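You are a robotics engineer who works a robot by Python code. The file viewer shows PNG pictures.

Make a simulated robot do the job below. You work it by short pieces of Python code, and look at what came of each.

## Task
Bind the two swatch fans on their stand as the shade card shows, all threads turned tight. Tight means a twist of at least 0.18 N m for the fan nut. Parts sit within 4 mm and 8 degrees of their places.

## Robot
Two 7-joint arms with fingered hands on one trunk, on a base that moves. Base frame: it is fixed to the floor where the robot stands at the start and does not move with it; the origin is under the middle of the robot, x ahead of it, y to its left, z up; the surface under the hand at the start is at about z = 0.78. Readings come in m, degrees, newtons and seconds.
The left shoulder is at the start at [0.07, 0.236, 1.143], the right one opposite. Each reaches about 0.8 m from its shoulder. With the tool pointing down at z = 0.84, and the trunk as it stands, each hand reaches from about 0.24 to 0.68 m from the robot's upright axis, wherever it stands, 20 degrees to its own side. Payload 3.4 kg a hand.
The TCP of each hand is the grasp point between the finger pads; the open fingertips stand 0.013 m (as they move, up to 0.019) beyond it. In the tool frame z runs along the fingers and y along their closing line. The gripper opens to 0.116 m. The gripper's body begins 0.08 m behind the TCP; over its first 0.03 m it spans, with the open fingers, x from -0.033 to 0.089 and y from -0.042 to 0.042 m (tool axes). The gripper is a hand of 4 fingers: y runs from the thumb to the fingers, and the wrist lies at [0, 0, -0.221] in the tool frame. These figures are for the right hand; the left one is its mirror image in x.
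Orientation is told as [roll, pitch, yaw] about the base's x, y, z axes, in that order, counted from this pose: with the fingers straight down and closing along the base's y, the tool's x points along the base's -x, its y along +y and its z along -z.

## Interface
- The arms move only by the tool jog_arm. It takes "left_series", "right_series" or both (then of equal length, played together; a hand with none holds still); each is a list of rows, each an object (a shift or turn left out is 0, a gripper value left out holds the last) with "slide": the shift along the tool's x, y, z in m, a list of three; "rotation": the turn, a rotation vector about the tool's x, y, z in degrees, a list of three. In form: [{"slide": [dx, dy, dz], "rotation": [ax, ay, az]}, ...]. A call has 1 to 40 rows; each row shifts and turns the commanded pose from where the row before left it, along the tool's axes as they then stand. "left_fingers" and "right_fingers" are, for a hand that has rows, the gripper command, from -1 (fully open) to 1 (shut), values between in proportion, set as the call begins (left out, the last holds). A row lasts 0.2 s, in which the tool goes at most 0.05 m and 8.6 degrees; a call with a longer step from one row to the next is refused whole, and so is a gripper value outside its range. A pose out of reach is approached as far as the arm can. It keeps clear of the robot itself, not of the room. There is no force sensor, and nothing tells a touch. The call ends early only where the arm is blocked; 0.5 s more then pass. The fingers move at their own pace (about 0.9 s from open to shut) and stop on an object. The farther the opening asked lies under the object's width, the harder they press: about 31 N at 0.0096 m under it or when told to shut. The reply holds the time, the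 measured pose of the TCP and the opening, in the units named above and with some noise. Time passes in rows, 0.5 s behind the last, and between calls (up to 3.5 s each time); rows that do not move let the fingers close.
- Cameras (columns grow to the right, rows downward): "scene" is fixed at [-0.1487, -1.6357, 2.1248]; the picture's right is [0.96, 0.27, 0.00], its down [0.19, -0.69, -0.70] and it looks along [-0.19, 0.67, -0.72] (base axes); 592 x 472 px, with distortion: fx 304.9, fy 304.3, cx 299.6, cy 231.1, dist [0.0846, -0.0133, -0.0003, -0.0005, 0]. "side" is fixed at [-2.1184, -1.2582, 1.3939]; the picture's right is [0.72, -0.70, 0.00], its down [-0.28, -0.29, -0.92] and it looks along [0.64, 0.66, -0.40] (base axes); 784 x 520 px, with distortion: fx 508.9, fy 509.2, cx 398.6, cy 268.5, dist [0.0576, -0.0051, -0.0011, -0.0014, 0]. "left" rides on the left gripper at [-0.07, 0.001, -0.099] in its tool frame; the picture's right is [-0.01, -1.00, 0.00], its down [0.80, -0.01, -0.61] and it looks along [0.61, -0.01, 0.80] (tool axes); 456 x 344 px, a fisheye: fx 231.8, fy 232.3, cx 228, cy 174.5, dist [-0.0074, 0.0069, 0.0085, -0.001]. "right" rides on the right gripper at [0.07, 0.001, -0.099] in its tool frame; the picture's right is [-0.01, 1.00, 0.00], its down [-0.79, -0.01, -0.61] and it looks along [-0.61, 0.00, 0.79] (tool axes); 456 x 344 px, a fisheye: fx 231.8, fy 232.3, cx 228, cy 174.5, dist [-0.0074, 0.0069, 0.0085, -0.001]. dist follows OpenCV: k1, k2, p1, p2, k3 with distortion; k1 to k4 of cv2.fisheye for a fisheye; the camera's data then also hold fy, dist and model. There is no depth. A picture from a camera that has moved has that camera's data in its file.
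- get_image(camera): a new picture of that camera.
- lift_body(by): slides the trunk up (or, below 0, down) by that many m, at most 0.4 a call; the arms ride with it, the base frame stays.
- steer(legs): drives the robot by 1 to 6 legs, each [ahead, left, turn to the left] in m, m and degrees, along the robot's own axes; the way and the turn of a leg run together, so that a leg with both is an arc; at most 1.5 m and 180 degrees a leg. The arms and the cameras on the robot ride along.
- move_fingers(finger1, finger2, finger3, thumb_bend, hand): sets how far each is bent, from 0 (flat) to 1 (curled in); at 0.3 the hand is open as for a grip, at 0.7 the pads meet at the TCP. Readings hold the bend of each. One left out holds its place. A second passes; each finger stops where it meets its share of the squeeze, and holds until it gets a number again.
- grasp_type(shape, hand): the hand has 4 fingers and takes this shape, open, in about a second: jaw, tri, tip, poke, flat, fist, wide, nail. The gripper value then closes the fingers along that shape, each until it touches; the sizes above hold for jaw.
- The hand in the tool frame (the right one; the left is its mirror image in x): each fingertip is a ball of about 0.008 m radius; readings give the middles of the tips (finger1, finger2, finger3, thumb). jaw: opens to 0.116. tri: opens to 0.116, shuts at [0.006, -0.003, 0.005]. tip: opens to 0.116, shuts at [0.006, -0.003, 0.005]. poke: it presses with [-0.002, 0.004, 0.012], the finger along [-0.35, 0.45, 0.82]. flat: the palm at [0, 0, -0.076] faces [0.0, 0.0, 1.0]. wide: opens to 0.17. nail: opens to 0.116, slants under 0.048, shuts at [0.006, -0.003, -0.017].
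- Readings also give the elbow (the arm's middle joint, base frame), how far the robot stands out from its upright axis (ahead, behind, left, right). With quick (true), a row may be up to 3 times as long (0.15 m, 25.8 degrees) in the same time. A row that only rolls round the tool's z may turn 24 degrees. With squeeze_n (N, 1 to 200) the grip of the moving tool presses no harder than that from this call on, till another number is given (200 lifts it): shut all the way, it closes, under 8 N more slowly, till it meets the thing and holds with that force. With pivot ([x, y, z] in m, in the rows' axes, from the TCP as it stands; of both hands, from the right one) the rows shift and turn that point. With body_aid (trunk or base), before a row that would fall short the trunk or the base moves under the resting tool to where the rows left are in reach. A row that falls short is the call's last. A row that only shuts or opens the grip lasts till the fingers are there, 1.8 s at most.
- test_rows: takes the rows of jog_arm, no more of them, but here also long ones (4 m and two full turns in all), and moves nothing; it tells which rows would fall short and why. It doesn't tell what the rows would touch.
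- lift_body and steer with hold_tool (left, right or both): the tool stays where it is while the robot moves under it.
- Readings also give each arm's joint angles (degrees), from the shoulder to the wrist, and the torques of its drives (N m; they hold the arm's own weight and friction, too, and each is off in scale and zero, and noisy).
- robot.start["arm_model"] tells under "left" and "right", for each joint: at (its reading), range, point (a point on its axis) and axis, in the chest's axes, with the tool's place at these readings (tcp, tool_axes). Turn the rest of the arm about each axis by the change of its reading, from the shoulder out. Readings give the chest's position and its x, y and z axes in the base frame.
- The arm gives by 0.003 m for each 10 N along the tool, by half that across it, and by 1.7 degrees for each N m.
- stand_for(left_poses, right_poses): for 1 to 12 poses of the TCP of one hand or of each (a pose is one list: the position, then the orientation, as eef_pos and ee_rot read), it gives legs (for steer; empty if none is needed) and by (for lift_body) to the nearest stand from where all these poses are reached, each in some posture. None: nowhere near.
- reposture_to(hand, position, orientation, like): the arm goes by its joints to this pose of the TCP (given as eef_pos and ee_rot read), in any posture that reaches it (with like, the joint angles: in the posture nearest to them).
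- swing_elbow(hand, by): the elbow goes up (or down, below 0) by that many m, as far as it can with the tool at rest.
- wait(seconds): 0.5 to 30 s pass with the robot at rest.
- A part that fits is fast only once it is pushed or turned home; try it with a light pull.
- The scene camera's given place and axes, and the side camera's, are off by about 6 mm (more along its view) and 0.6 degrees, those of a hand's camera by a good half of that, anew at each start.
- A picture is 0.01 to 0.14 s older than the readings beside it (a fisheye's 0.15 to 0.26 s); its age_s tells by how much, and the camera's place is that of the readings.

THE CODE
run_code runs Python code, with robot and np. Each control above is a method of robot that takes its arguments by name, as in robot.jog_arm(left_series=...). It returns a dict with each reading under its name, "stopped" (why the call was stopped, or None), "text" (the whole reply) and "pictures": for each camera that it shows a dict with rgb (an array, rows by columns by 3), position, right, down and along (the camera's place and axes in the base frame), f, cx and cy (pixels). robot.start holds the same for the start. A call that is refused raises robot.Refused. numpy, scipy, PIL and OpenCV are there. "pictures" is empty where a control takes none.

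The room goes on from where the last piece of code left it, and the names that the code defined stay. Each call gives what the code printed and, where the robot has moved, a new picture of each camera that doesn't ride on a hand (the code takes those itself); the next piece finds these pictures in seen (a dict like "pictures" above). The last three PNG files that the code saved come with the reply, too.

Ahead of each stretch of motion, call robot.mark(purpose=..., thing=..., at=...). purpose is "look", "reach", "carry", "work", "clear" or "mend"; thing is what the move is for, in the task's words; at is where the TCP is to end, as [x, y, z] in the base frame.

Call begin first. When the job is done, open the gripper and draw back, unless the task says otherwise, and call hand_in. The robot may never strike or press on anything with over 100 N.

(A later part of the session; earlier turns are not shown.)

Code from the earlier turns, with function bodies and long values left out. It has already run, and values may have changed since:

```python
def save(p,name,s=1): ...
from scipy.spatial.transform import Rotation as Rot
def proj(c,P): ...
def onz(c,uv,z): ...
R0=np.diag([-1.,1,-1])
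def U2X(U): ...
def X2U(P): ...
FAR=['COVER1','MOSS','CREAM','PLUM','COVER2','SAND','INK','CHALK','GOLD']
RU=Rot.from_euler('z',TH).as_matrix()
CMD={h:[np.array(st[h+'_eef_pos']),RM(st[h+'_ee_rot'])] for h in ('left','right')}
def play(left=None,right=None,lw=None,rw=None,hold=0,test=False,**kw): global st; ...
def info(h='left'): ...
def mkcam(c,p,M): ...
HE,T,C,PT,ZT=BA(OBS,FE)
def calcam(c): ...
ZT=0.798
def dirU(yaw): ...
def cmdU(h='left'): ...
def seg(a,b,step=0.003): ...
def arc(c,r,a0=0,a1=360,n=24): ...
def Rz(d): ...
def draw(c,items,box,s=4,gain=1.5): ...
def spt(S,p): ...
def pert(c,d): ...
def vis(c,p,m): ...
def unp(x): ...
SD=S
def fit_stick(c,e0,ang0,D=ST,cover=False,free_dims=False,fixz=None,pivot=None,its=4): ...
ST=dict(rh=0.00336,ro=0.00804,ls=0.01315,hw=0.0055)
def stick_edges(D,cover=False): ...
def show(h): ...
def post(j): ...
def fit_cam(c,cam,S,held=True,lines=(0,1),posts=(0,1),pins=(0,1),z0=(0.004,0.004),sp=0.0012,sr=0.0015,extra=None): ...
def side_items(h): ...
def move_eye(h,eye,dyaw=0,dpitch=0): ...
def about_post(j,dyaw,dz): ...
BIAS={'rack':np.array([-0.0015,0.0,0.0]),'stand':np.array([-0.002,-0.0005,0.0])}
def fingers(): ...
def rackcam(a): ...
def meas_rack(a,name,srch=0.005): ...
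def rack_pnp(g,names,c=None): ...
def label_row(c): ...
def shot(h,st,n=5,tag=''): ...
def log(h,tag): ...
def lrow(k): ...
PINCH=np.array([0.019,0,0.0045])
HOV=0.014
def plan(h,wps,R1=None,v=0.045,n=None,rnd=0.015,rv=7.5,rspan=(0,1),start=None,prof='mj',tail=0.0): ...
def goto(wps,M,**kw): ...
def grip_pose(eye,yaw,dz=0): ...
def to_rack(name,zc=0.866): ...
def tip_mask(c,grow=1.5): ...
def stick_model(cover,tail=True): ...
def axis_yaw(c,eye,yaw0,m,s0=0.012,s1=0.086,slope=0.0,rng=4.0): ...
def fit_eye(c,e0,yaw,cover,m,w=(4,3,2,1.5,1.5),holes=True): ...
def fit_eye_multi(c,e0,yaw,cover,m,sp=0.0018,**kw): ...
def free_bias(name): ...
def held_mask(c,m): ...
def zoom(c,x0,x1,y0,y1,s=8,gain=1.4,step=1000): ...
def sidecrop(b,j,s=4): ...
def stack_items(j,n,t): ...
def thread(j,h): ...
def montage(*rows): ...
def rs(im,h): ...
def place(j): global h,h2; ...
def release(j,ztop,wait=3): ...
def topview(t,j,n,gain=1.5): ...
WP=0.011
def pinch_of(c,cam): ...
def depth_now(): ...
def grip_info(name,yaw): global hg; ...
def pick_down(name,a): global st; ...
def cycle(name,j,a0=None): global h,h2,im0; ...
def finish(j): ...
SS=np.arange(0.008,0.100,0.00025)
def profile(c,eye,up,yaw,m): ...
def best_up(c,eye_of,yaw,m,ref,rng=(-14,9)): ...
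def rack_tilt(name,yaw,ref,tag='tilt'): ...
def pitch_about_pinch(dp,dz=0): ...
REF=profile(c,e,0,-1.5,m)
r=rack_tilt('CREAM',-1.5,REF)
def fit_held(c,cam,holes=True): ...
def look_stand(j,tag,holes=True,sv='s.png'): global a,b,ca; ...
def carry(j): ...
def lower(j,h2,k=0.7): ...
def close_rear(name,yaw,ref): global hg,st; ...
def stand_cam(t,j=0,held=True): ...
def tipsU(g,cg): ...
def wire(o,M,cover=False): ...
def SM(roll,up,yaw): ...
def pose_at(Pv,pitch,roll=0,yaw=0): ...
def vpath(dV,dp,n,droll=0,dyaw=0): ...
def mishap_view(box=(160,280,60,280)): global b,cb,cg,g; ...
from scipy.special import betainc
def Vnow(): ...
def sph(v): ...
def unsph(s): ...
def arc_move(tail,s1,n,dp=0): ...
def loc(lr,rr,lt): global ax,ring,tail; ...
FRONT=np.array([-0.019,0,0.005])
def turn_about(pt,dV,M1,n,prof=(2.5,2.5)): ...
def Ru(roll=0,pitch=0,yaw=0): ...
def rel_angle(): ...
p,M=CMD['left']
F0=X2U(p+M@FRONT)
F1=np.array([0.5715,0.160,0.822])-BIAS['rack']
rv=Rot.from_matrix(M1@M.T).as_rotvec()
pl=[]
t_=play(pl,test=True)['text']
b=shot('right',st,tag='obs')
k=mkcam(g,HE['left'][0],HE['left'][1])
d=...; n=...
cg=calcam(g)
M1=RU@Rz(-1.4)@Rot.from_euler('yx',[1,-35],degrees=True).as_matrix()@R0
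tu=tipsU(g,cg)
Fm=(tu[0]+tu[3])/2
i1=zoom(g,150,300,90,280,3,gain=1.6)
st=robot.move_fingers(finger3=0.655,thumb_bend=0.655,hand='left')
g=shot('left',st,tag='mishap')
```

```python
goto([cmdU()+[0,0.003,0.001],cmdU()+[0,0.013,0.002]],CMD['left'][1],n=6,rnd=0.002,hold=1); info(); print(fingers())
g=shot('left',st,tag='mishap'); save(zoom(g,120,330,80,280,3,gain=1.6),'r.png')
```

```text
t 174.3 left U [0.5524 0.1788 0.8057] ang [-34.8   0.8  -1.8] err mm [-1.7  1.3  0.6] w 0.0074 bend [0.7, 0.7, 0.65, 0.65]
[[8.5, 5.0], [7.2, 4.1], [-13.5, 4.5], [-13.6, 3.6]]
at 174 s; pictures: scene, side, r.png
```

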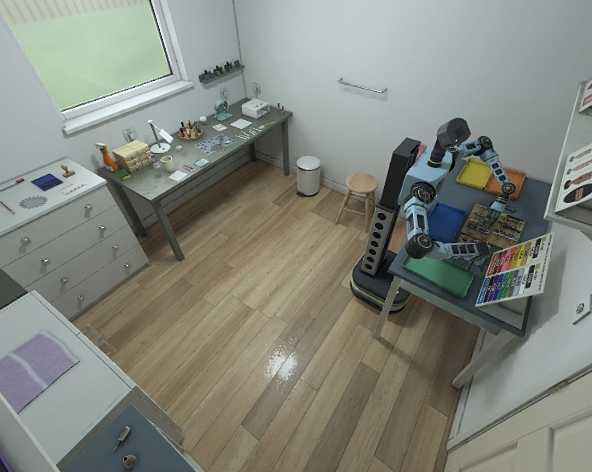

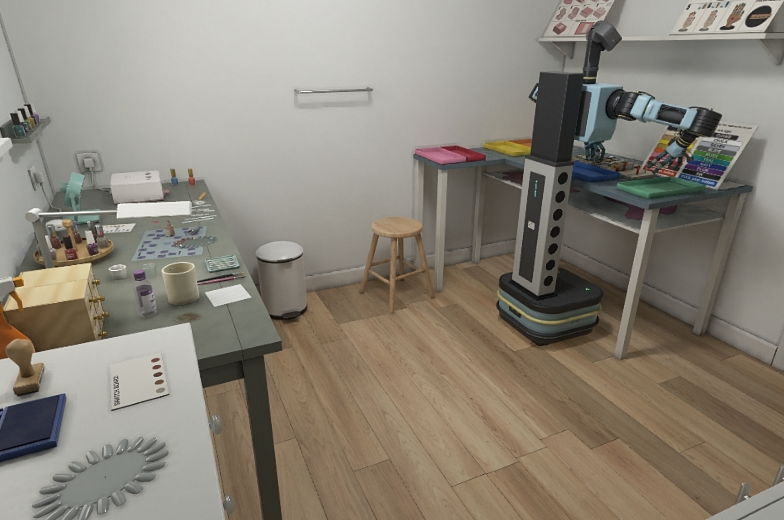

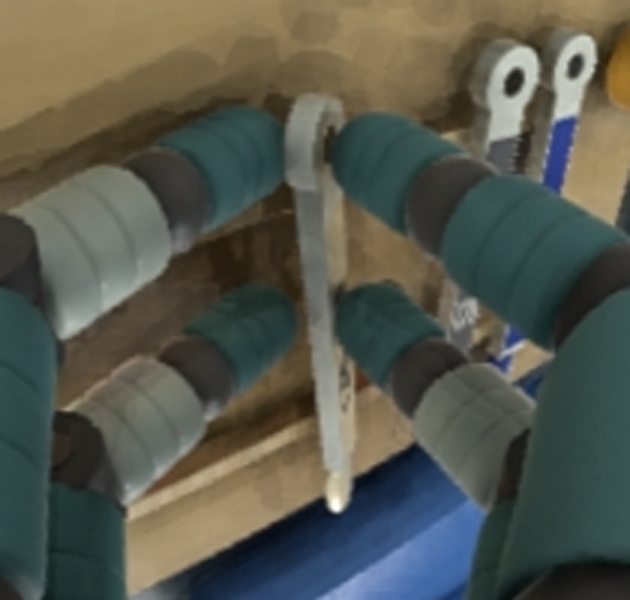

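```python
st=robot.move_fingers(finger3=0.58,thumb_bend=0.58,hand='left'); print(fingers())
goto([cmdU()+[0,0.009,0.0015]],CMD['left'][1],n=4,hold=1); info(); print(fingers())
g=shot('left',st,tag='mishap'); save(zoom(g,120,330,80,280,3,gain=1.6),'r.png')
```

```text
[[6.3, 4.0], [7.5, 4.3], [-26.4, 3.8], [-27.1, 5.8]]
t 177.4 left U [0.5533 0.1866 0.8054] ang [-34.9   0.8  -2.3] err mm [-0.7  0.  -1.2] w 0.0204 bend [0.7, 0.7, 0.57, 0.57]
[[7.4, 4.3], [7.5, 4.3], [-27.3, 3.9], [-27.1, 5.8]]
at 177 s; pictures: scene, side, r.png
```

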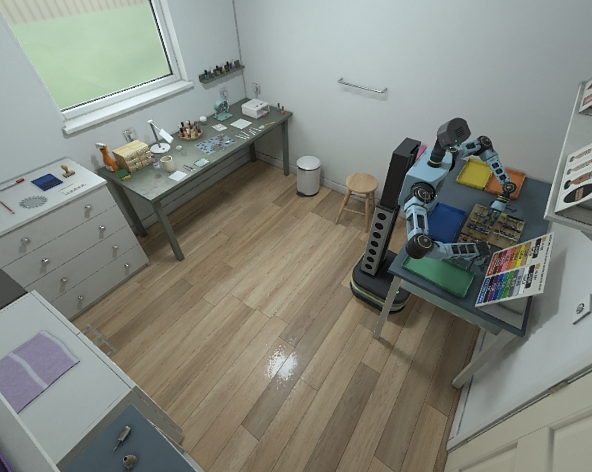

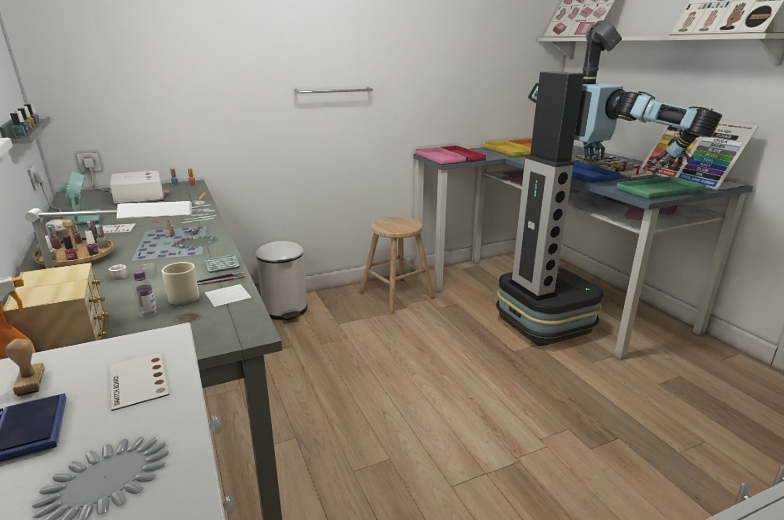

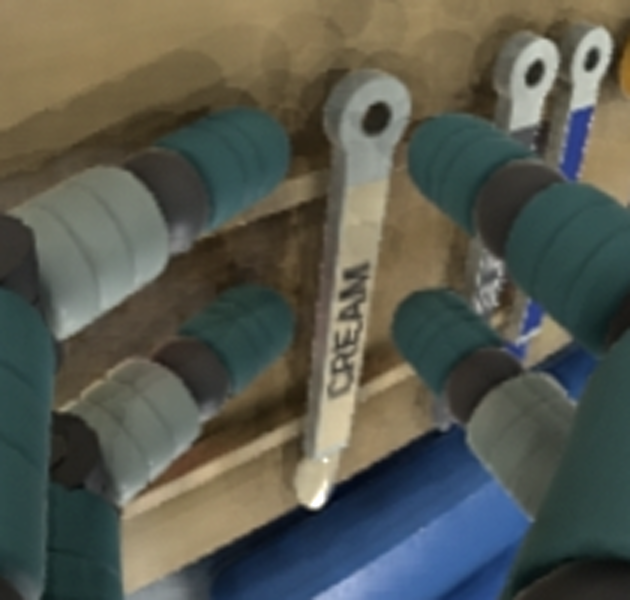

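```python
c=calcam(g); e=X2U(onz(c,(120+376/3-.3,80+117/3-.3),ZT)); t=X2U(onz(c,(120+329/3-.3,80+452/3-.3),ZT)); yaw=np.degrees(np.arctan2(*(e-t)[1::-1])); print(e,t,yaw,np.linalg.norm(e-t))
PT['CREAM']=e.copy(); YAW={'CREAM':yaw}; FAR_=list(FAR)
PITCH=-10.3; DEPTH=0.0022
def to_rack(name,zc=0.866):
    p,M=grip_pose(PT[name],YAW.get(name,-1.4)); p=p-BIAS['rack']; c0=cmdU()
    robot.mark(purpose='reach',thing=name.rstrip('12')+' swatch',at=list(map(float,U2X(p))))
    d=p-c0; d[2]=0; d/=np.linalg.norm(d); w=[]
    if c0[1]<-0.06: w.append([c0[0],-0.07,max(zc+0.006,c0[2])]); w.append([c0[0],0.005,zc+0.004])
    else: w.append([c0[0]+d[0]*0.02,c0[1]+0.035,c0[2]])
    goto(w+[np.r_[(p-d*0.012)[:2],p[2]+HOV+0.018],p+[0,0,HOV]],M,rnd=0.02,rspan=(0.1,0.9),prof='tail',lw=WP,hold=1)
    return shot('left',st,tag='hover '+name)
p,M=grip_pose(e,yaw); p=p-BIAS['rack']; c0=cmdU()
robot.mark(purpose='mend',thing='CREAM swatch',at=list(map(float,U2X(p))))
goto([c0+[0,0.003,0.018]],CMD['left'][1],n=3,prof='ss')
goto([p+[0,0.004,HOV+0.012],p+[0,0,HOV]],M,n=9,rspan=(0,0.85),lw=WP,hold=1); a0=shot('left',st,tag='hover CREAM'); info(); print(fingers())
save(zoom(a0,120,330,80,280,3,gain=1.6),'r.png')
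```

```text
[0.5715 0.1634 0.798 ] [0.4827 0.1747 0.798 ] -7.276295362798485 0.08949904790688695
Traceback (most recent call last):
  File "code76", line 16, in <module>
    goto([p+[0,0.004,HOV+0.012],p+[0,0,HOV]],M,n=9,rspan=(0,0.85),lw=WP,hold=1); a0=shot('left',st,tag='hover CREAM'); info(); print(fingers())
    ~~~~^^^^^^^^^^^^^^^^^^^^^^^^^^^^^^^^^^^^^^^^^^^^^^^^^^^^^^^^^^^^^^^^^^^^^^^
  File "code41", line 24, in goto
    return play(plan('left',wps,M,**pk),**kw)
  File "code10", line 48, in play
    st=robot.jog_arm(**args,**kw)
Refused: row 5 steps farther than a row can; nothing moved
at 178 s; pictures: scene, side
```

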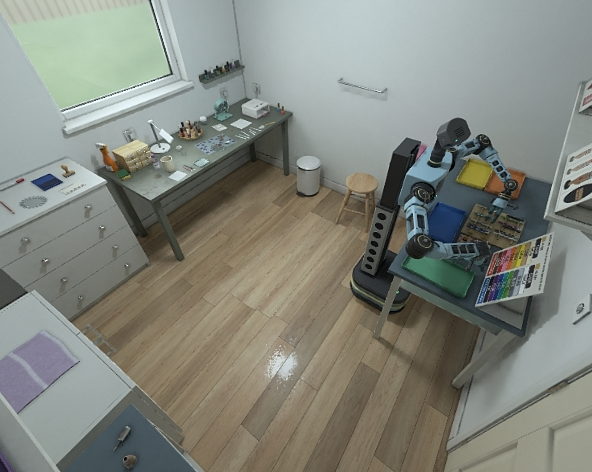

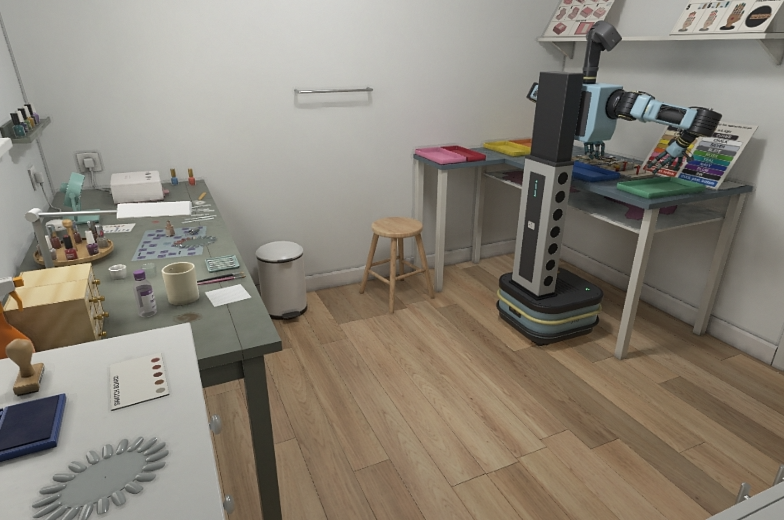

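```python
goto([p+[0,0.004,HOV+0.012],p+[0,0,HOV]],M,n=12,rspan=(0,0.9),lw=WP,hold=1); a0=shot('left',st,tag='hover CREAM')
def pick_down(name,a):
    global REF,yawm,r
    cover='COVER' in name; c,tp=rackcam(a); m=tip_mask(a); e=PT[name].copy(); e[2]=ZT; y0=YAW.get(name,-1.4)
    e,rm,sc,pts=fit_eye_multi(c,e,y0,cover,m); yaw=axis_yaw(c,e,y0,m); REF=profile(c,e,0,yaw,m); yawm=yaw
    i0=draw(a,[(pts,(0,255,0)),(proj(c,U2X(np.array([e-s*dirU(yaw) for s in np.arange(0.015,0.09,0.005)]))),(0,255,255))],(170,270,95,260),3,gain=2.2 if cover else 1.5)
    print(name,'eye off mm',((e-PT[name])[:2]*1000).round(1),'yaw %.1f fit %.2f sc %.0f'%(yaw,rm,sc),end=' ')
    if not(rm<0.4 and sc>14 and np.linalg.norm((e-PT[name])[:2])<0.006 and abs(yaw-y0)<3.5): save(i0,'l.png',2); raise RuntimeError('check the picture')
    p,M=grip_pose(e,yaw); pc=cmdU()+(p-tp); Mc=Rz(yaw-y0)@CMD['left'][1]
    print('corr',((pc-cmdU())*1000).round(1))
    goto([pc+[0,0,0.010],pc],Mc,n=5,rspan=(0,0.4),rnd=0.003,prof='ss',hold=1)
    r=rack_tilt(name,yaw,REF)
    return np.hstack([i0,r['img']])
im0=pick_down('CREAM',a0); save(im0,'s.png')
```

```text
CREAM eye off mm [0.5 0.4] yaw -6.7 fit 0.16 sc 31 corr [ -1.4   0.8 -13.7]
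tilt -4.2 (ncc 0.95) d 36.8 depth 2.8 yaw -6.6 (hand -6.8, pitch -10.3) fit 0.24 sc 25 zerr 1.6 [-17.3  -0.1  11.6] [[14.4, 4.7], [13.4, 5.3], [-13.9, 5.1], [-13.3, 5.1]]
at 182 s; pictures: scene, side, s.png
```

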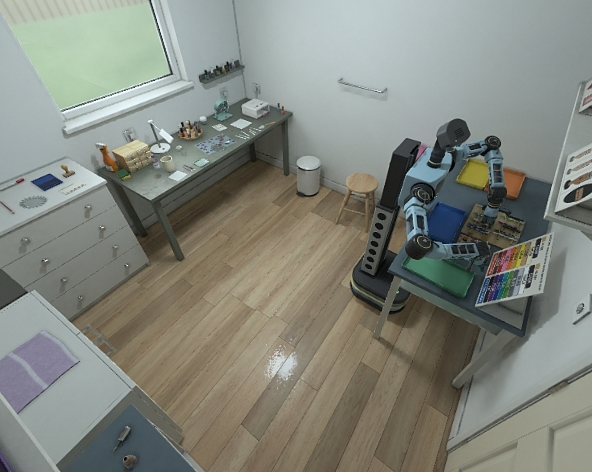

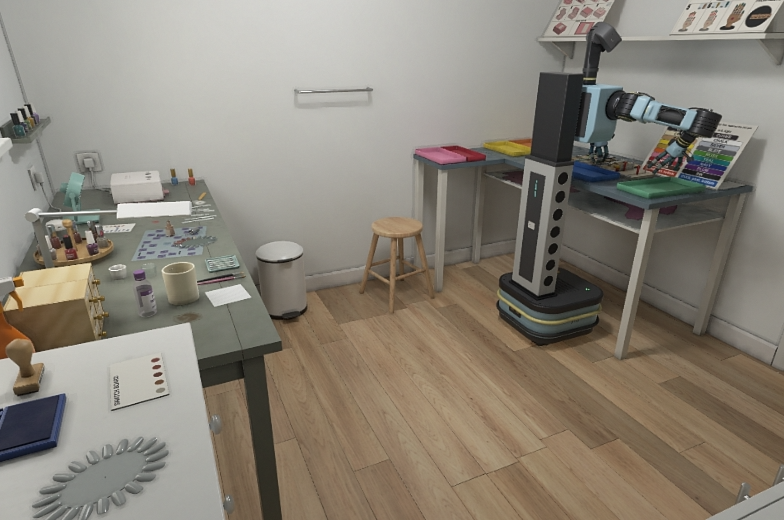

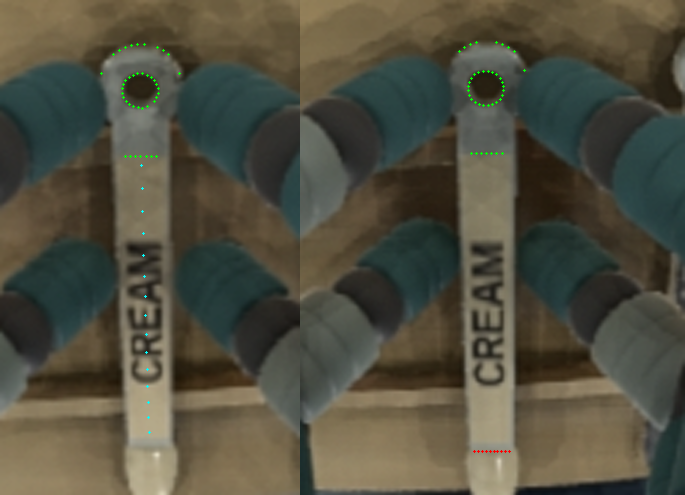

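```python
def settle_tilt(name,lo=-3.8,hi=-1.6,goal=-2.7):
    global r
    for _ in range(3):
        if lo<=r['up']<=hi: return
        dp=(r['up']-goal)/3.3
        if r['up']>-0.7: dp+=0.35
        pc,Mc=pitch_about_pinch(dp); goto([pc],Mc,n=2,prof='ss'); r=rack_tilt(name,yawm,REF)
    assert lo-0.8<=r['up']<=hi+0.5
settle_tilt('CREAM'); i1=close_rear('CREAM',yawm,REF); save(np.hstack([r['img'],i1]),'s.png')
```

```text
tilt -5.6 (ncc 0.95) d 36.9 depth 3.5 yaw -6.5 (hand -6.9, pitch -10.5) fit 0.40 sc 21 zerr 0.9 [-17.4  -0.1  11.5] [[14.4, 4.7], [13.8, 5.3], [-12.7, 3.5], [-13.3, 5.1]]
tilt -3.8 (ncc 0.94) d 36.6 depth 3.0 yaw -6.9 (hand -6.9, pitch -11.3) fit 0.38 sc 21 zerr 1.5 [-17.1   0.1  12.2] [[14.4, 4.7], [13.8, 5.3], [-13.0, 6.2], [-13.3, 5.1]]
tilt -2.8 (ncc 0.86) d 36.5 depth 1.7 yaw -7.3 (hand -7.1, pitch -11.6) fit 0.37 sc 22 zerr 2.3 [-16.8   0.   13. ] [[14.4, 4.7], [13.8, 5.3], [-13.0, 6.2], [-13.3, 5.1]]
tilt -1.0 (ncc 0.95) d 37.0 depth 0.4 yaw -6.8 (hand -7.0, pitch -11.5) fit 0.32 sc 26 zerr 2.9 [-17.2   0.3  13.3] [[14.4, 4.7], [12.4, 6.5], [-11.7, 5.5], [-13.3, 5.1]]
at 186 s; pictures: scene, side, s.png
```

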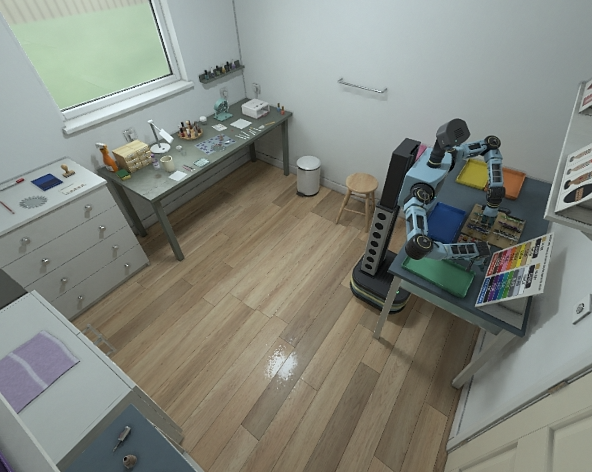

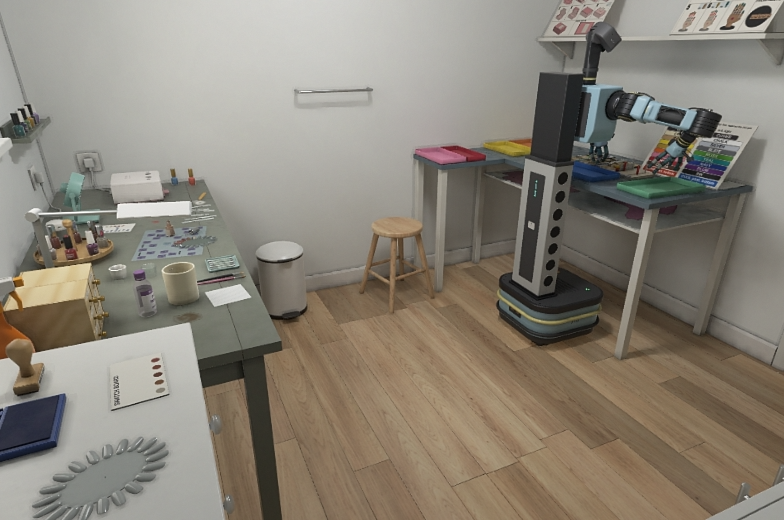

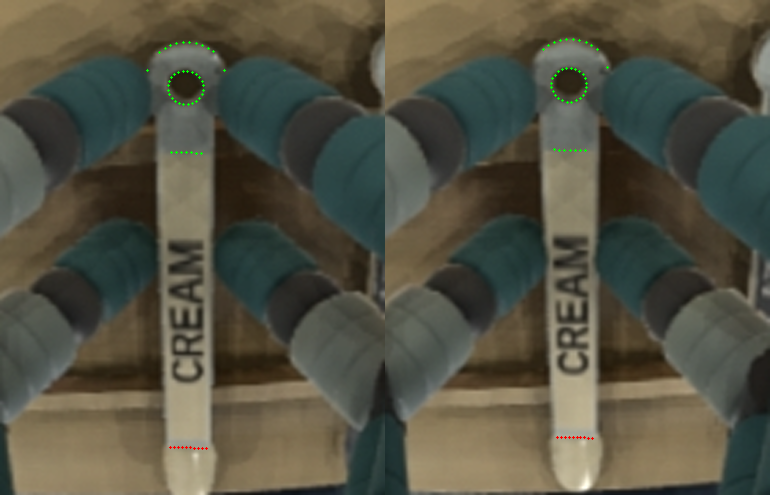

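```python
import inspect
print(PINCH,SD)
print({k:v.round(4) for k,v in PT.items()})
info(); print(st['left_fingertips'])
a=shot('left',st,tag='now'); b=shot('right',st,n=3,tag='obs')
save(np.hstack([rs(a['rgb'],400),rs(b['rgb'],400)]),'s.png')
```

```text
[0.019  0.     0.0045] {'u': np.float64(0.5792111699914145), 'v': np.float64(-0.03129526261155564), 'z': np.float64(0.7921041579425291), 'yaw': np.float64(0.5149540333771115), 'sp': np.float64(0.08040503089196394), 'lw': 0.0055, 'll': np.float64(0.112226746967962), 'yl': np.float64(0.040304221350728274), 'yr': np.float64(0.0400025344218953), 'xb': np.float64(0.13209121826224887), 'px': np.float64(0.06506166327282503), 'py': np.float64(0.010951452181653188), 'ph': np.float64(0.04537827736152297), 'pr': 0.004, 'H': np.float64(0.05894049495924831), 'xf': np.float64(0.027434074976474696)}
{'CHALK': array([0.7076, 0.1233, 0.7981]), 'CHERRY': array([0.572, 0.185, 0.798]), 'CHERRY_b': array([0.4834, 0.1873, 0.7981]), 'COCOA': array([0.5741, 0.2723, 0.798 ]), 'COCOA_b': array([0.4856, 0.2745, 0.798 ]), 'CORAL': array([0.5713, 0.156 , 0.7981]), 'CORAL_b': array([0.4827, 0.1582, 0.7979]), 'CREAM': array([0.5715, 0.1634, 0.798 ]), 'GOLD': array([0.7071, 0.0942, 0.798 ]), 'GOLD_b': array([0.6185, 0.0971, 0.798 ]), 'INK': array([0.7084, 0.1523, 0.798 ]), 'INK_b': array([0.6199, 0.1546, 0.798 ]), 'LEMON': array([0.5748, 0.3012, 0.798 ]), 'MOSS': array([0.7118, 0.2974, 0.798 ]), 'MOSS_b': array([0.6235, 0.2994, 0.798 ]), 'NAVY': array([0.5698, 0.0977, 0.7981]), 'NAVY_b': array([0.4813, 0.1002, 0.7981]), 'PLUM': array([0.7104, 0.2393, 0.798 ]), 'PLUM_b': array([0.6221, 0.2417, 0.798 ]), 'ROSE': array([0.5727, 0.2141, 0.798 ]), 'SAND': array([0.7091, 0.1814, 0.798 ]), 'SILVER': array([0.5755, 0.3304, 0.7981]), 'SLATE': array([0.5706,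 0.1269, 0.798 ]), 'SLATE_b': array([0.4822, 0.1292, 0.798 ]), 'TEAL': array([0.5734, 0.2432, 0.798 ]), 'TEAL_b': array([0.4851, 0.2454, 0.798 ]), 'COVER1': array([0.7125, 0.3264, 0.798 ]), 'COVER2': array([0.7097, 0.2103, 0.798 ])}
t 185.6 left U [0.5516 0.1647 0.8081] ang [  0.4 -11.5  -7. ] err mm [-1.8 -1.4  3.6] w 0.0122 bend [0.66, 0.67, 0.67, 0.67]
[[-0.0192, 0.0144, 0.0047], [0.0194, 0.0124, 0.0065], [0.0188, -0.0117, 0.0055], [-0.0175, -0.0133, 0.0051]]
at 186 s; pictures: s.png
```

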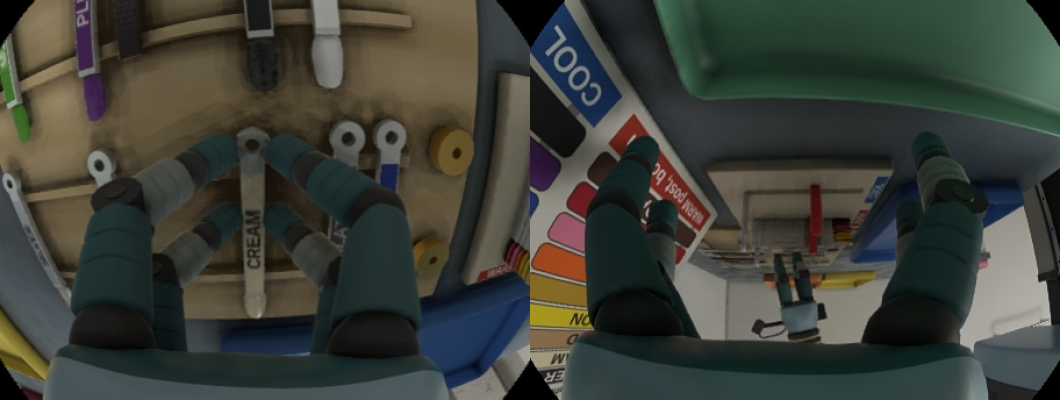

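```python
carry(0); h=look_stand(0,'over post')
```

```text
cam 0.25 n 99 | depth 1.1 up -2.0 (0.73) yaw 1.3 med 0.49 sc 20 | eye-post [-0.1  0.5 10.2] true-cmd [-3.3 -1.5  0.6] [[14.4, 4.7], [12.7, 4.7], [-11.7, 5.5], [-13.3, 5.1]]
at 189 s; pictures: scene, side, s.png
```

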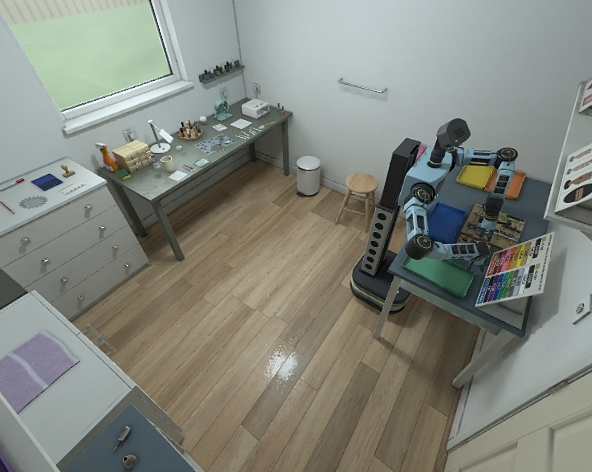

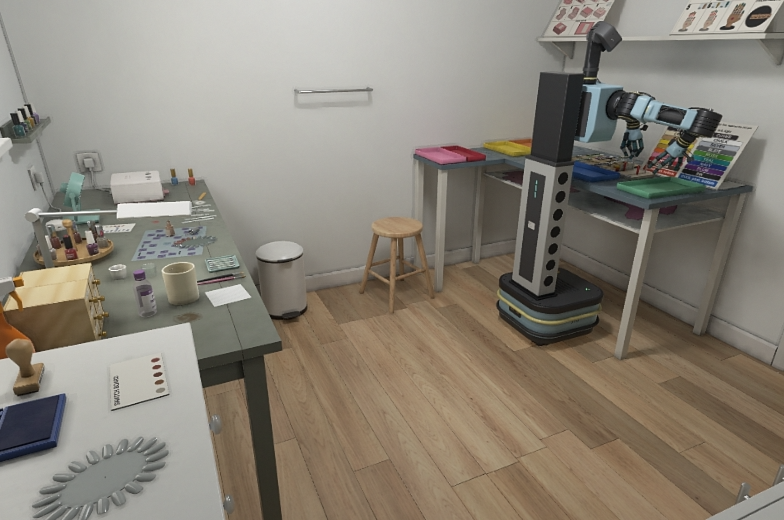

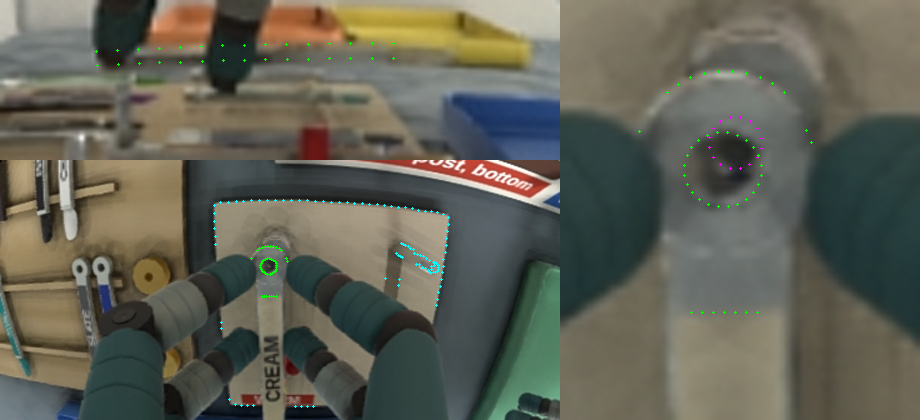

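```python
def thread(j,h):
    P=post(j); assert h['med']<0.56 and (h['ncc']>0.6 or 'COVER' in hg['name']) and h['cmed']<0.5 and h['sc']>12 and abs(h['up'])<7 and np.linalg.norm((h['eye']-P)[:2])<0.005
    dy=float(np.clip(SD['yaw']-0.3-h['yaw'],-2,2)); dy=dy if abs(dy)>0.9 else 0
    e=h['eye'].copy(); off=(P-e)[:2]; off=off*np.clip((abs(off)-0.0002)/np.maximum(abs(off),1e-9),0,1)
    pc,Mc=move_eye(h,np.r_[e[:2]+off,e[2]],dyaw=dy); dz=e[2]-(P[2]-0.005)
    if np.abs(off).max()>0.0012 or dy:
        goto([pc-[0,0,min(0.003,max(0,e[2]-P[2]-0.007))]],Mc,n=3,prof='mj'); h=look_stand(j,'over post 2',sv=None)
        e=h['eye'].copy(); off=(P-e)[:2]; off=off*np.clip((abs(off)-0.0003)/np.maximum(abs(off),1e-9),0,1); dy=0
        pc,Mc=move_eye(h,np.r_[e[:2]+off,e[2]]); dz=e[2]-(P[2]-0.005)
    pl=[(U2X(pc-[0,0,0.0007]),Mc)]; pl+=plan('left',[pc-[0,0,dz]],Mc,n=5,start=pl[-1],prof='ss')
    play(pl,hold=0)
    h2=look_stand(j,'threaded',holes=False,sv=None); h2['yaw0']=h['yaw']+dy; h2['up0']=h['up']; h2['Et0']=h['Et']
    return h2
h2=thread(0,h); save(h2['img'],'s.png')
```

```text
cam 0.22 n 95 | depth 1.1 up -2.0 (0.81) yaw 0.8 med 0.29 sc 25 | eye-post [-0.1  2.8  6.9] true-cmd [-3.2  1.1  0.3] [[14.4, 4.7], [12.7, 4.7], [-11.7, 5.5], [-13.3, 5.1]]
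 cam 0.31 n 104 | depth 1.8 up -2.4 (0.47) yaw 1.7 med 0.28 sc 13 | eye-post [-0.   0.2 -3.8] true-cmd [-2.9  0.1  1.6] [[14.4, 4.7], [12.7, 4.7], [-10.6, 7.1], [-13.3, 5.1]]
at 192 s; pictures: scene, side, s.png
```

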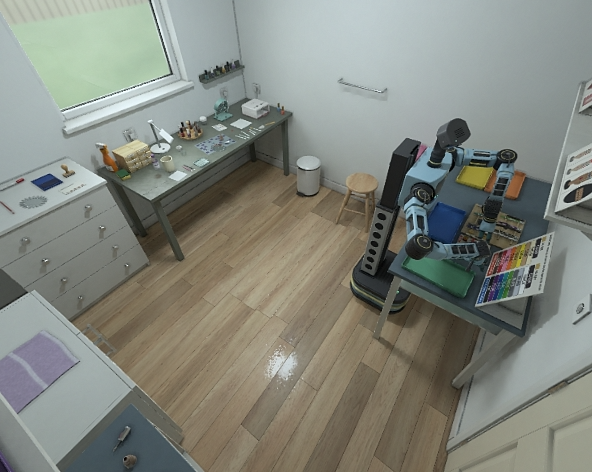

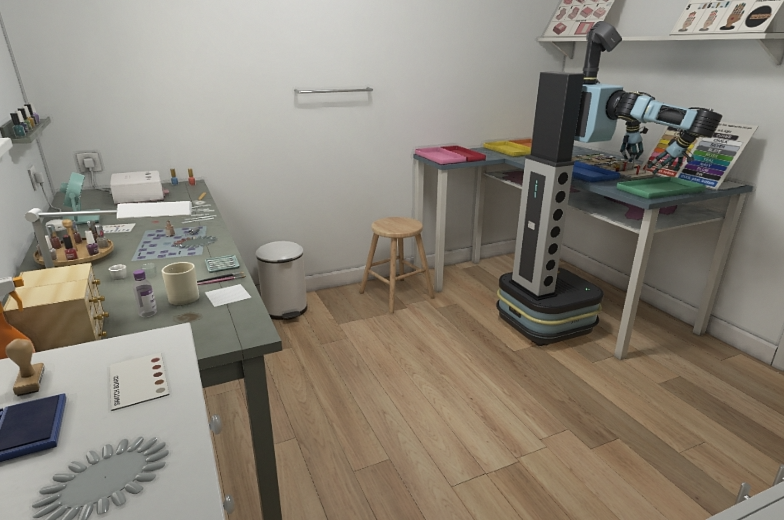

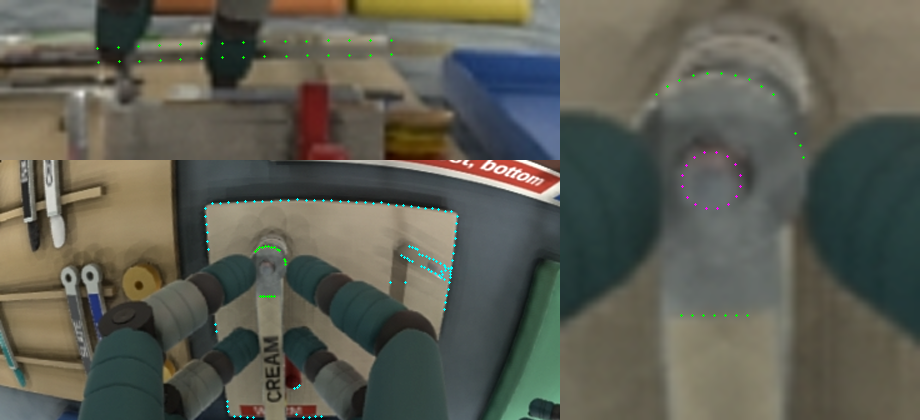

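```python
a=shot('left',st,n=7,tag='chk'); b=shot('right',st,n=5,tag='obs')
save(np.hstack([zoom(a,180,260,95,275,4),np.vstack([zoom(b,165,305,170,230,5)[::-1],np.zeros((420,700,3),np.uint8)])]),'s.png'); info(); print(fingers())
```

```text
t 191.6 left U [ 0.5621 -0.0329  0.8545] ang [  0.4 -12.3  -0.9] err mm [-0.2  0.3 -0.5] w 0.0122 bend [0.66, 0.66, 0.67, 0.67]
[[14.4, 4.7], [12.7, 4.7], [-10.6, 7.1], [-13.3, 5.1]]
at 192 s; pictures: s.png
```

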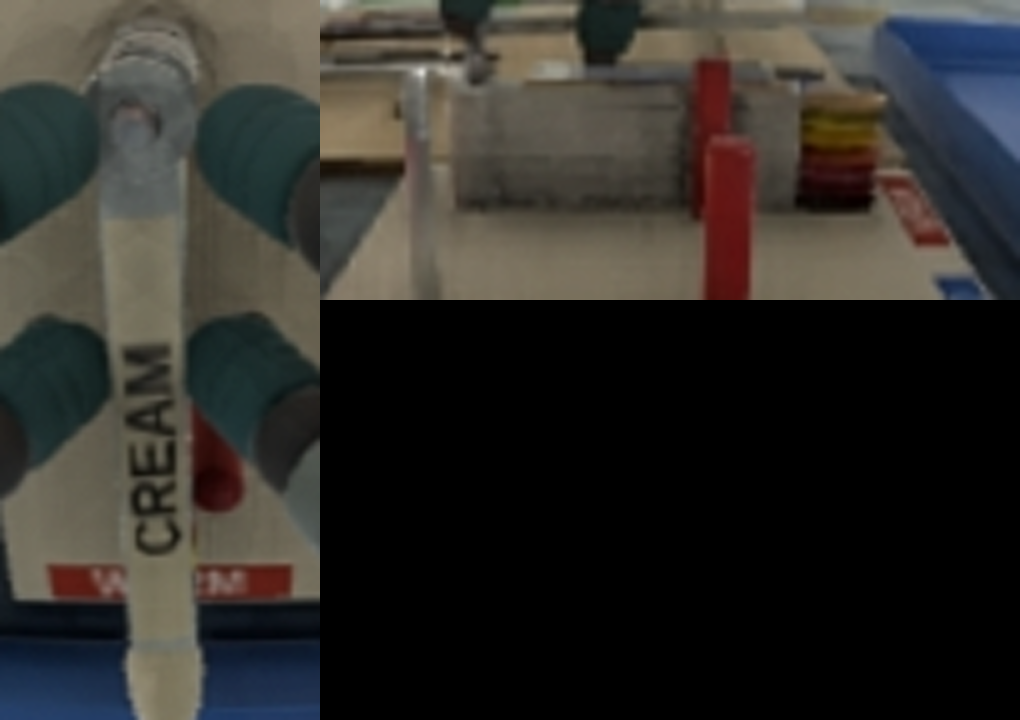

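```python
h2['yaw0']=1.7
out=finish(0)
```

```text
down err [-1.9 -0.1  0.7]   lies at 0.2 deg [8, 0]
at 195 s; pictures: scene, side, s.png
```

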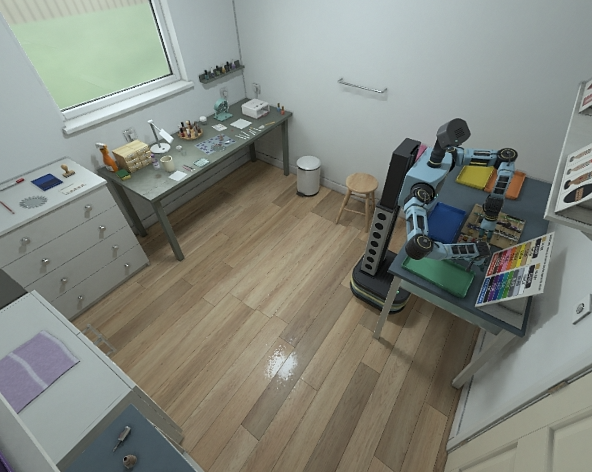

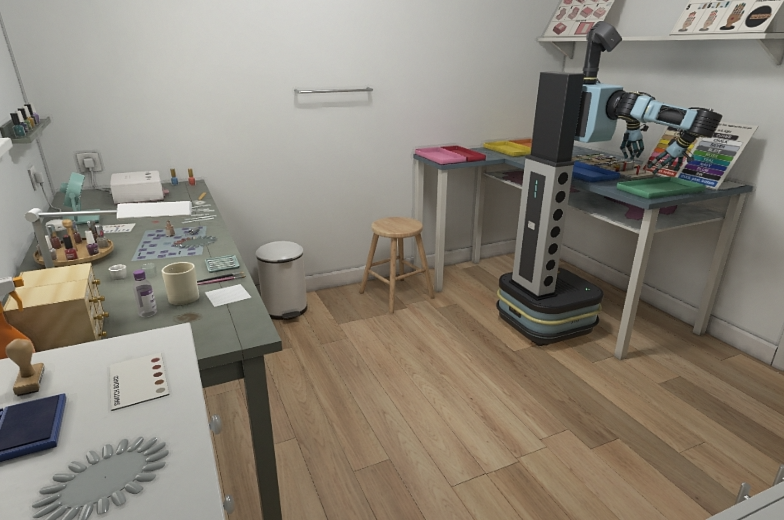

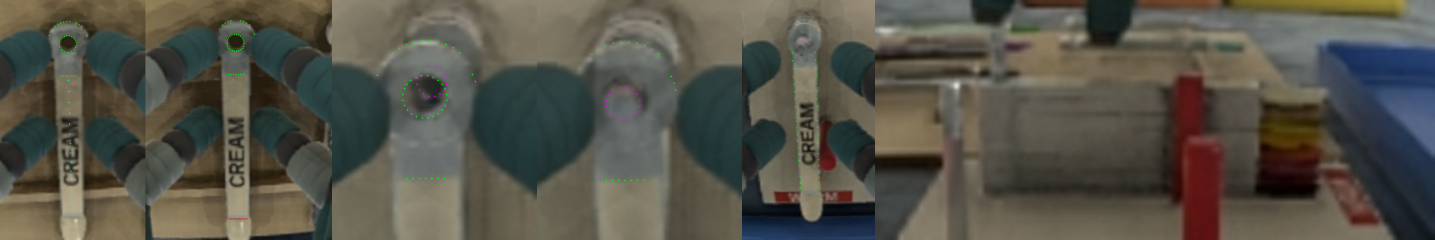

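```python
name='COVER2'; a0=to_rack(name)
c,tp=rackcam(a0); m=tip_mask(a0); e=PT[name].copy()
e,rm,sc,pts=fit_eye_multi(c,e,-1.4,True,m); yaw=axis_yaw(c,e,-1.4,m)
print((e-PT[name])*1000,rm,sc,yaw)
i0=draw(a0,[(pts,(0,255,0)),(proj(c,U2X(np.array([e-s*dirU(yaw)+[0,o,0] for s in np.arange(0.015,0.09,0.005) for o in (-0.0055,0.0055)]))),(0,255,255))],(170,270,95,260),4,gain=2.4)
save(np.hstack([i0,draw(a0,[],(170,270,95,260),4,gain=2.4)]),'s.png')
```

```text
[0.3564 1.4559 0.    ] 0.5219458865553918 16.47995346232691 -1.2999999999999967
at 198 s; pictures: scene, side, s.png
```

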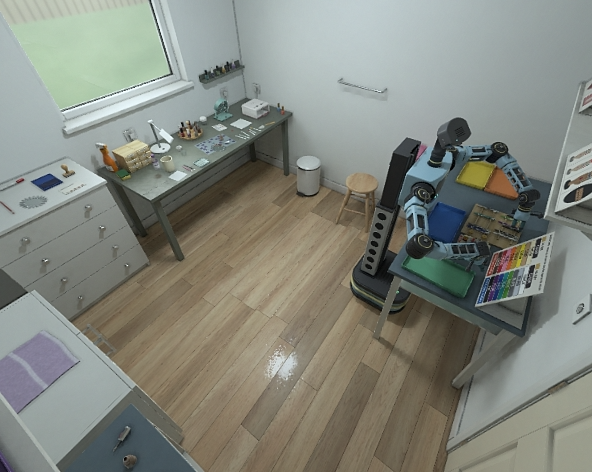

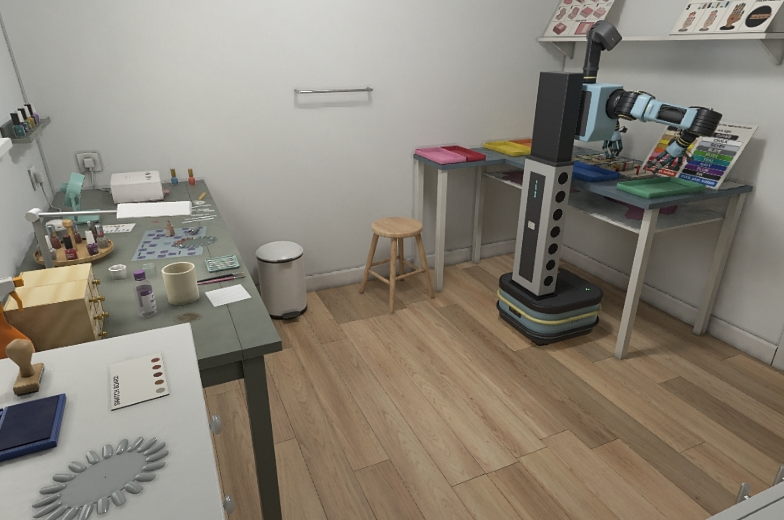

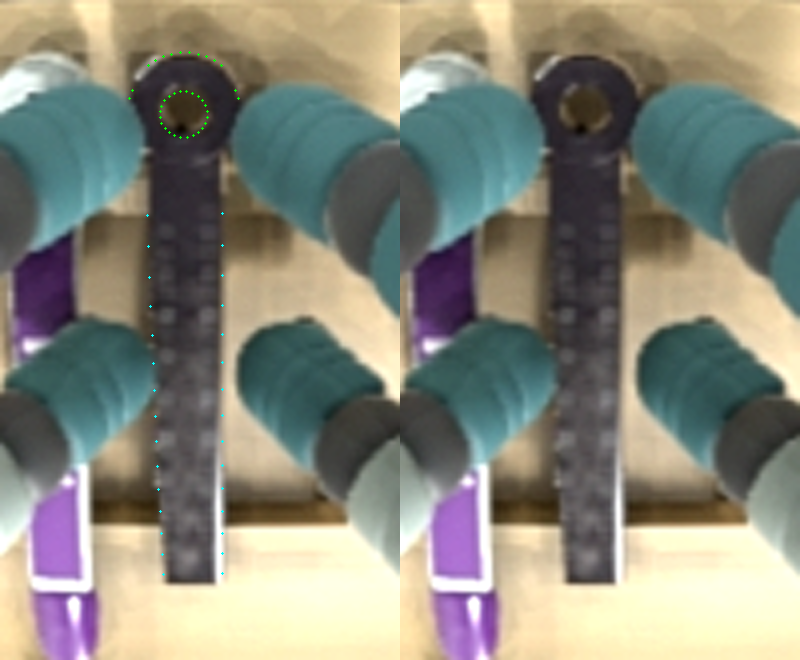

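```python
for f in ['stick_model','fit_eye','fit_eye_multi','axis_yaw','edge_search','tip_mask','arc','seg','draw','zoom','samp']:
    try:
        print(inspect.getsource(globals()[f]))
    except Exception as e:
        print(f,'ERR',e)
print(SS[0],SS[-1])
```

```text
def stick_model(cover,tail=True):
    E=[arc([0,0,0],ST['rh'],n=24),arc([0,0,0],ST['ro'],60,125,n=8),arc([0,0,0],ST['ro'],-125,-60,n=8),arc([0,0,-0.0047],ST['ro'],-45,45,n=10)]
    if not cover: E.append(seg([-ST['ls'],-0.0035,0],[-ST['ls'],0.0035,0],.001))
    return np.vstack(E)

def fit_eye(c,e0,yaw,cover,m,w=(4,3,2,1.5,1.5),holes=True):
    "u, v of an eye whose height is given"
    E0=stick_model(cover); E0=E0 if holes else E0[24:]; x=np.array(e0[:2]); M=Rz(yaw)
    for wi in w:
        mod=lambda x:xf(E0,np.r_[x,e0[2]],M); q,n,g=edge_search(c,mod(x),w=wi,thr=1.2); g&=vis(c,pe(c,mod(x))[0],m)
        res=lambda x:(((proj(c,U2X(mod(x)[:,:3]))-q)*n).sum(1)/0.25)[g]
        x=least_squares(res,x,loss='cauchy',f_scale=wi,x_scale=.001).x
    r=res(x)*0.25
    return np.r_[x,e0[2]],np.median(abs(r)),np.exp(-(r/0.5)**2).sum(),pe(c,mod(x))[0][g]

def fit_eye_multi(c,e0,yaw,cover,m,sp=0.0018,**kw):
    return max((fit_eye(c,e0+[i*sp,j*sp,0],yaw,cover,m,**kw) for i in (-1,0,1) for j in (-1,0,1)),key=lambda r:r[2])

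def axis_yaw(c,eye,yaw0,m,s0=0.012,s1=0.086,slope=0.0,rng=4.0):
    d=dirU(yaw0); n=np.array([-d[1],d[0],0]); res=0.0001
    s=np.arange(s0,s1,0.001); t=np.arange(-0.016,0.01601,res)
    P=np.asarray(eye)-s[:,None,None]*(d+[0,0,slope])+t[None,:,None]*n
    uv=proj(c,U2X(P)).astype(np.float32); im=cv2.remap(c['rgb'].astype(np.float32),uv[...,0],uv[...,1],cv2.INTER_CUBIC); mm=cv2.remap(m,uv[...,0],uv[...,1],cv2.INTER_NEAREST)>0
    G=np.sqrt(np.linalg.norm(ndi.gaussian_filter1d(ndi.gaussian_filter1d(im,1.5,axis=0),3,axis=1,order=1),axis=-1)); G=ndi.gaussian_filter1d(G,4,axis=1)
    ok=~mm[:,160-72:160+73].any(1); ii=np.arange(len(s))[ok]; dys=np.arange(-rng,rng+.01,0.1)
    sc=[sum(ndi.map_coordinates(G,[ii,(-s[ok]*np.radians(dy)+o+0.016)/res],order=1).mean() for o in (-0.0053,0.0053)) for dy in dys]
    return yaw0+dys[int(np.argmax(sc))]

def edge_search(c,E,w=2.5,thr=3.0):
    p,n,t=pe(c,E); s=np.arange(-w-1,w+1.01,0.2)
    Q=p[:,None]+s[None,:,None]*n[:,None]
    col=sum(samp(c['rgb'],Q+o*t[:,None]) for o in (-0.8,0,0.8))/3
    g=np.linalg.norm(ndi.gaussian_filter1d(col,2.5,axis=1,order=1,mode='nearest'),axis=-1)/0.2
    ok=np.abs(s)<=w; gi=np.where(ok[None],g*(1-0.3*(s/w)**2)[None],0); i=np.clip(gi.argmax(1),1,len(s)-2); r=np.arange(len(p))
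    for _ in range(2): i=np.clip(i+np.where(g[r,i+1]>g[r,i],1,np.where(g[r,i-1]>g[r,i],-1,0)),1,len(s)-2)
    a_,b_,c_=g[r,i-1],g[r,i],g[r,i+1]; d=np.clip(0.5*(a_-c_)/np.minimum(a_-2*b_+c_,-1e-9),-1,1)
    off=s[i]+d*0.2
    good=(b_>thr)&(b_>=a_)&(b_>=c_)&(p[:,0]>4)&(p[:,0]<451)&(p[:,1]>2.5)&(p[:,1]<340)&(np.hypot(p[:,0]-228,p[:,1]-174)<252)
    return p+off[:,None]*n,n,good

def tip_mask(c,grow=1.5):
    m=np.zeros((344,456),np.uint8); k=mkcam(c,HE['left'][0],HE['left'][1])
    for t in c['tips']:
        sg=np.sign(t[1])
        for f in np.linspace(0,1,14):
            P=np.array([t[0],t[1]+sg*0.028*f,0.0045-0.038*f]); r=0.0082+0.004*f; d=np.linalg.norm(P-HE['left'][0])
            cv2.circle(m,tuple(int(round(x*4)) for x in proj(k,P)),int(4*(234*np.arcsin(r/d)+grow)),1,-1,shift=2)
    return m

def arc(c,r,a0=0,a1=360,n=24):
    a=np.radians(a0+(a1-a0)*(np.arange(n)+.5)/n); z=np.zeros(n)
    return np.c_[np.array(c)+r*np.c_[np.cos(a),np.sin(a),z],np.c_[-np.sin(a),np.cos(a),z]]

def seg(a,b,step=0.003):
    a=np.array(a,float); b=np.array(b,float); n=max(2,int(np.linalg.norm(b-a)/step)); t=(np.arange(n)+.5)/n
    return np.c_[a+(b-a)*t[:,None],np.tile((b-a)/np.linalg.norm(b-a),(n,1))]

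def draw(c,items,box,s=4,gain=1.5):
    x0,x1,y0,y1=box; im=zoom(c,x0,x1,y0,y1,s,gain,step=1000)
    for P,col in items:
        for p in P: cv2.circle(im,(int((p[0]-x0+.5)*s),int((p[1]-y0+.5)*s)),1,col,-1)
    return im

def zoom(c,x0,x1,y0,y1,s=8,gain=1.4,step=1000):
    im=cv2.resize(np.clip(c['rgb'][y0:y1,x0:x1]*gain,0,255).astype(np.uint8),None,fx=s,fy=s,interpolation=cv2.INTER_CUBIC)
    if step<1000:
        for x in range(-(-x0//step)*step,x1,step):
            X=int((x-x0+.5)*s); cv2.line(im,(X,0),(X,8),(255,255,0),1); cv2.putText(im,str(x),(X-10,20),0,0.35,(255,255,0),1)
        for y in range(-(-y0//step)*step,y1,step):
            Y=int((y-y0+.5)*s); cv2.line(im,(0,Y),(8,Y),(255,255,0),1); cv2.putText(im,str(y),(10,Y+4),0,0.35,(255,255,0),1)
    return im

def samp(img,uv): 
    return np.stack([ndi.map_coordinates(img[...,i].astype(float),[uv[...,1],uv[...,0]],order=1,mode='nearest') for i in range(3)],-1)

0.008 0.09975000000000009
at 198 s; pictures: none, as the robot has not moved
```

```python
a0=shot('left',st,n=9,tag='hover cover'); c,tp=rackcam(a0); print(ST)
def ringm(c,e,yaw=0):
    return [(proj(c,U2X(arc(e,ST['rh'],n=20)[:,:3])),(0,255,0)),(proj(c,U2X(arc(e,ST['ro'],n=30)[:,:3])),(0,255,0)),(proj(c,U2X(arc(e-[0,0,0.005],ST['ro'],-60,60,n=12)[:,:3])),(255,0,255)),(proj(c,U2X(arc(e-[0,0,0.005],ST['rh'],120,240,n=8)[:,:3])),(255,0,255))]
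save(np.hstack([draw(a0,[],(195,240,100,145),12,gain=2.2),draw(a0,ringm(c,e),(195,240,100,145),12,gain=2.2)]),'s.png')
```

```text
{'rh': 0.00336, 'ro': 0.00804, 'ls': 0.01315, 'hw': 0.0055}
at 198 s; pictures: s.png
```

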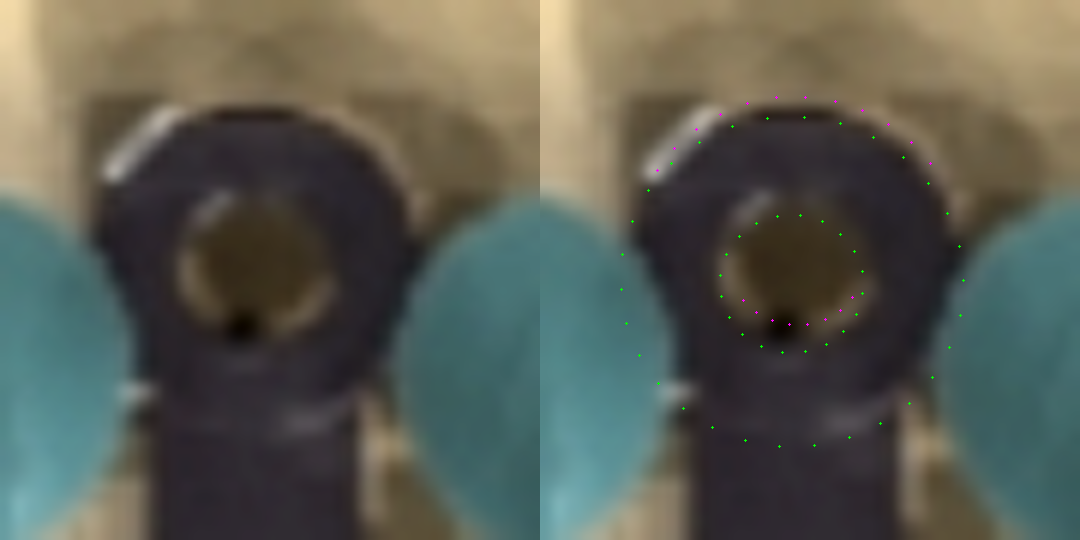

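```python
def stick_model(cover,tail=True):
    if cover: return np.vstack([arc([0,0,0],0.00372,n=24),arc([0,0,0],0.0076,-125,125,n=30)])
    E=[arc([0,0,0],ST['rh'],n=24),arc([0,0,0],ST['ro'],60,125,n=8),arc([0,0,0],ST['ro'],-125,-60,n=8),arc([0,0,-0.0047],ST['ro'],-45,45,n=10)]
    E.append(seg([-ST['ls'],-0.0035,0],[-ST['ls'],0.0035,0],.001))
    return np.vstack(E)
m=tip_mask(a0); e,rm,sc,pts=fit_eye_multi(c,PT[name].copy(),-1.4,True,m); yaw=axis_yaw(c,e,-1.4,m)
print((e-PT[name])*1000,rm,sc,yaw)
save(np.hstack([draw(a0,[(pts,(0,255,0))],(195,240,100,145),8,gain=2.2),rs(draw(a0,[(proj(c,U2X(np.array([e-s*dirU(yaw)+[0,o,0] for s in np.arange(0.015,0.091,0.005) for o in (-0.0053,0.0053)]))),(0,255,255))],(170,270,95,260),4,gain=2.4),360)]),'s.png')
```

```text
[1.261  1.2751 0.    ] 0.23109286424046843 32.61263051459805 -2.099999999999997
at 198 s; pictures: s.png
```

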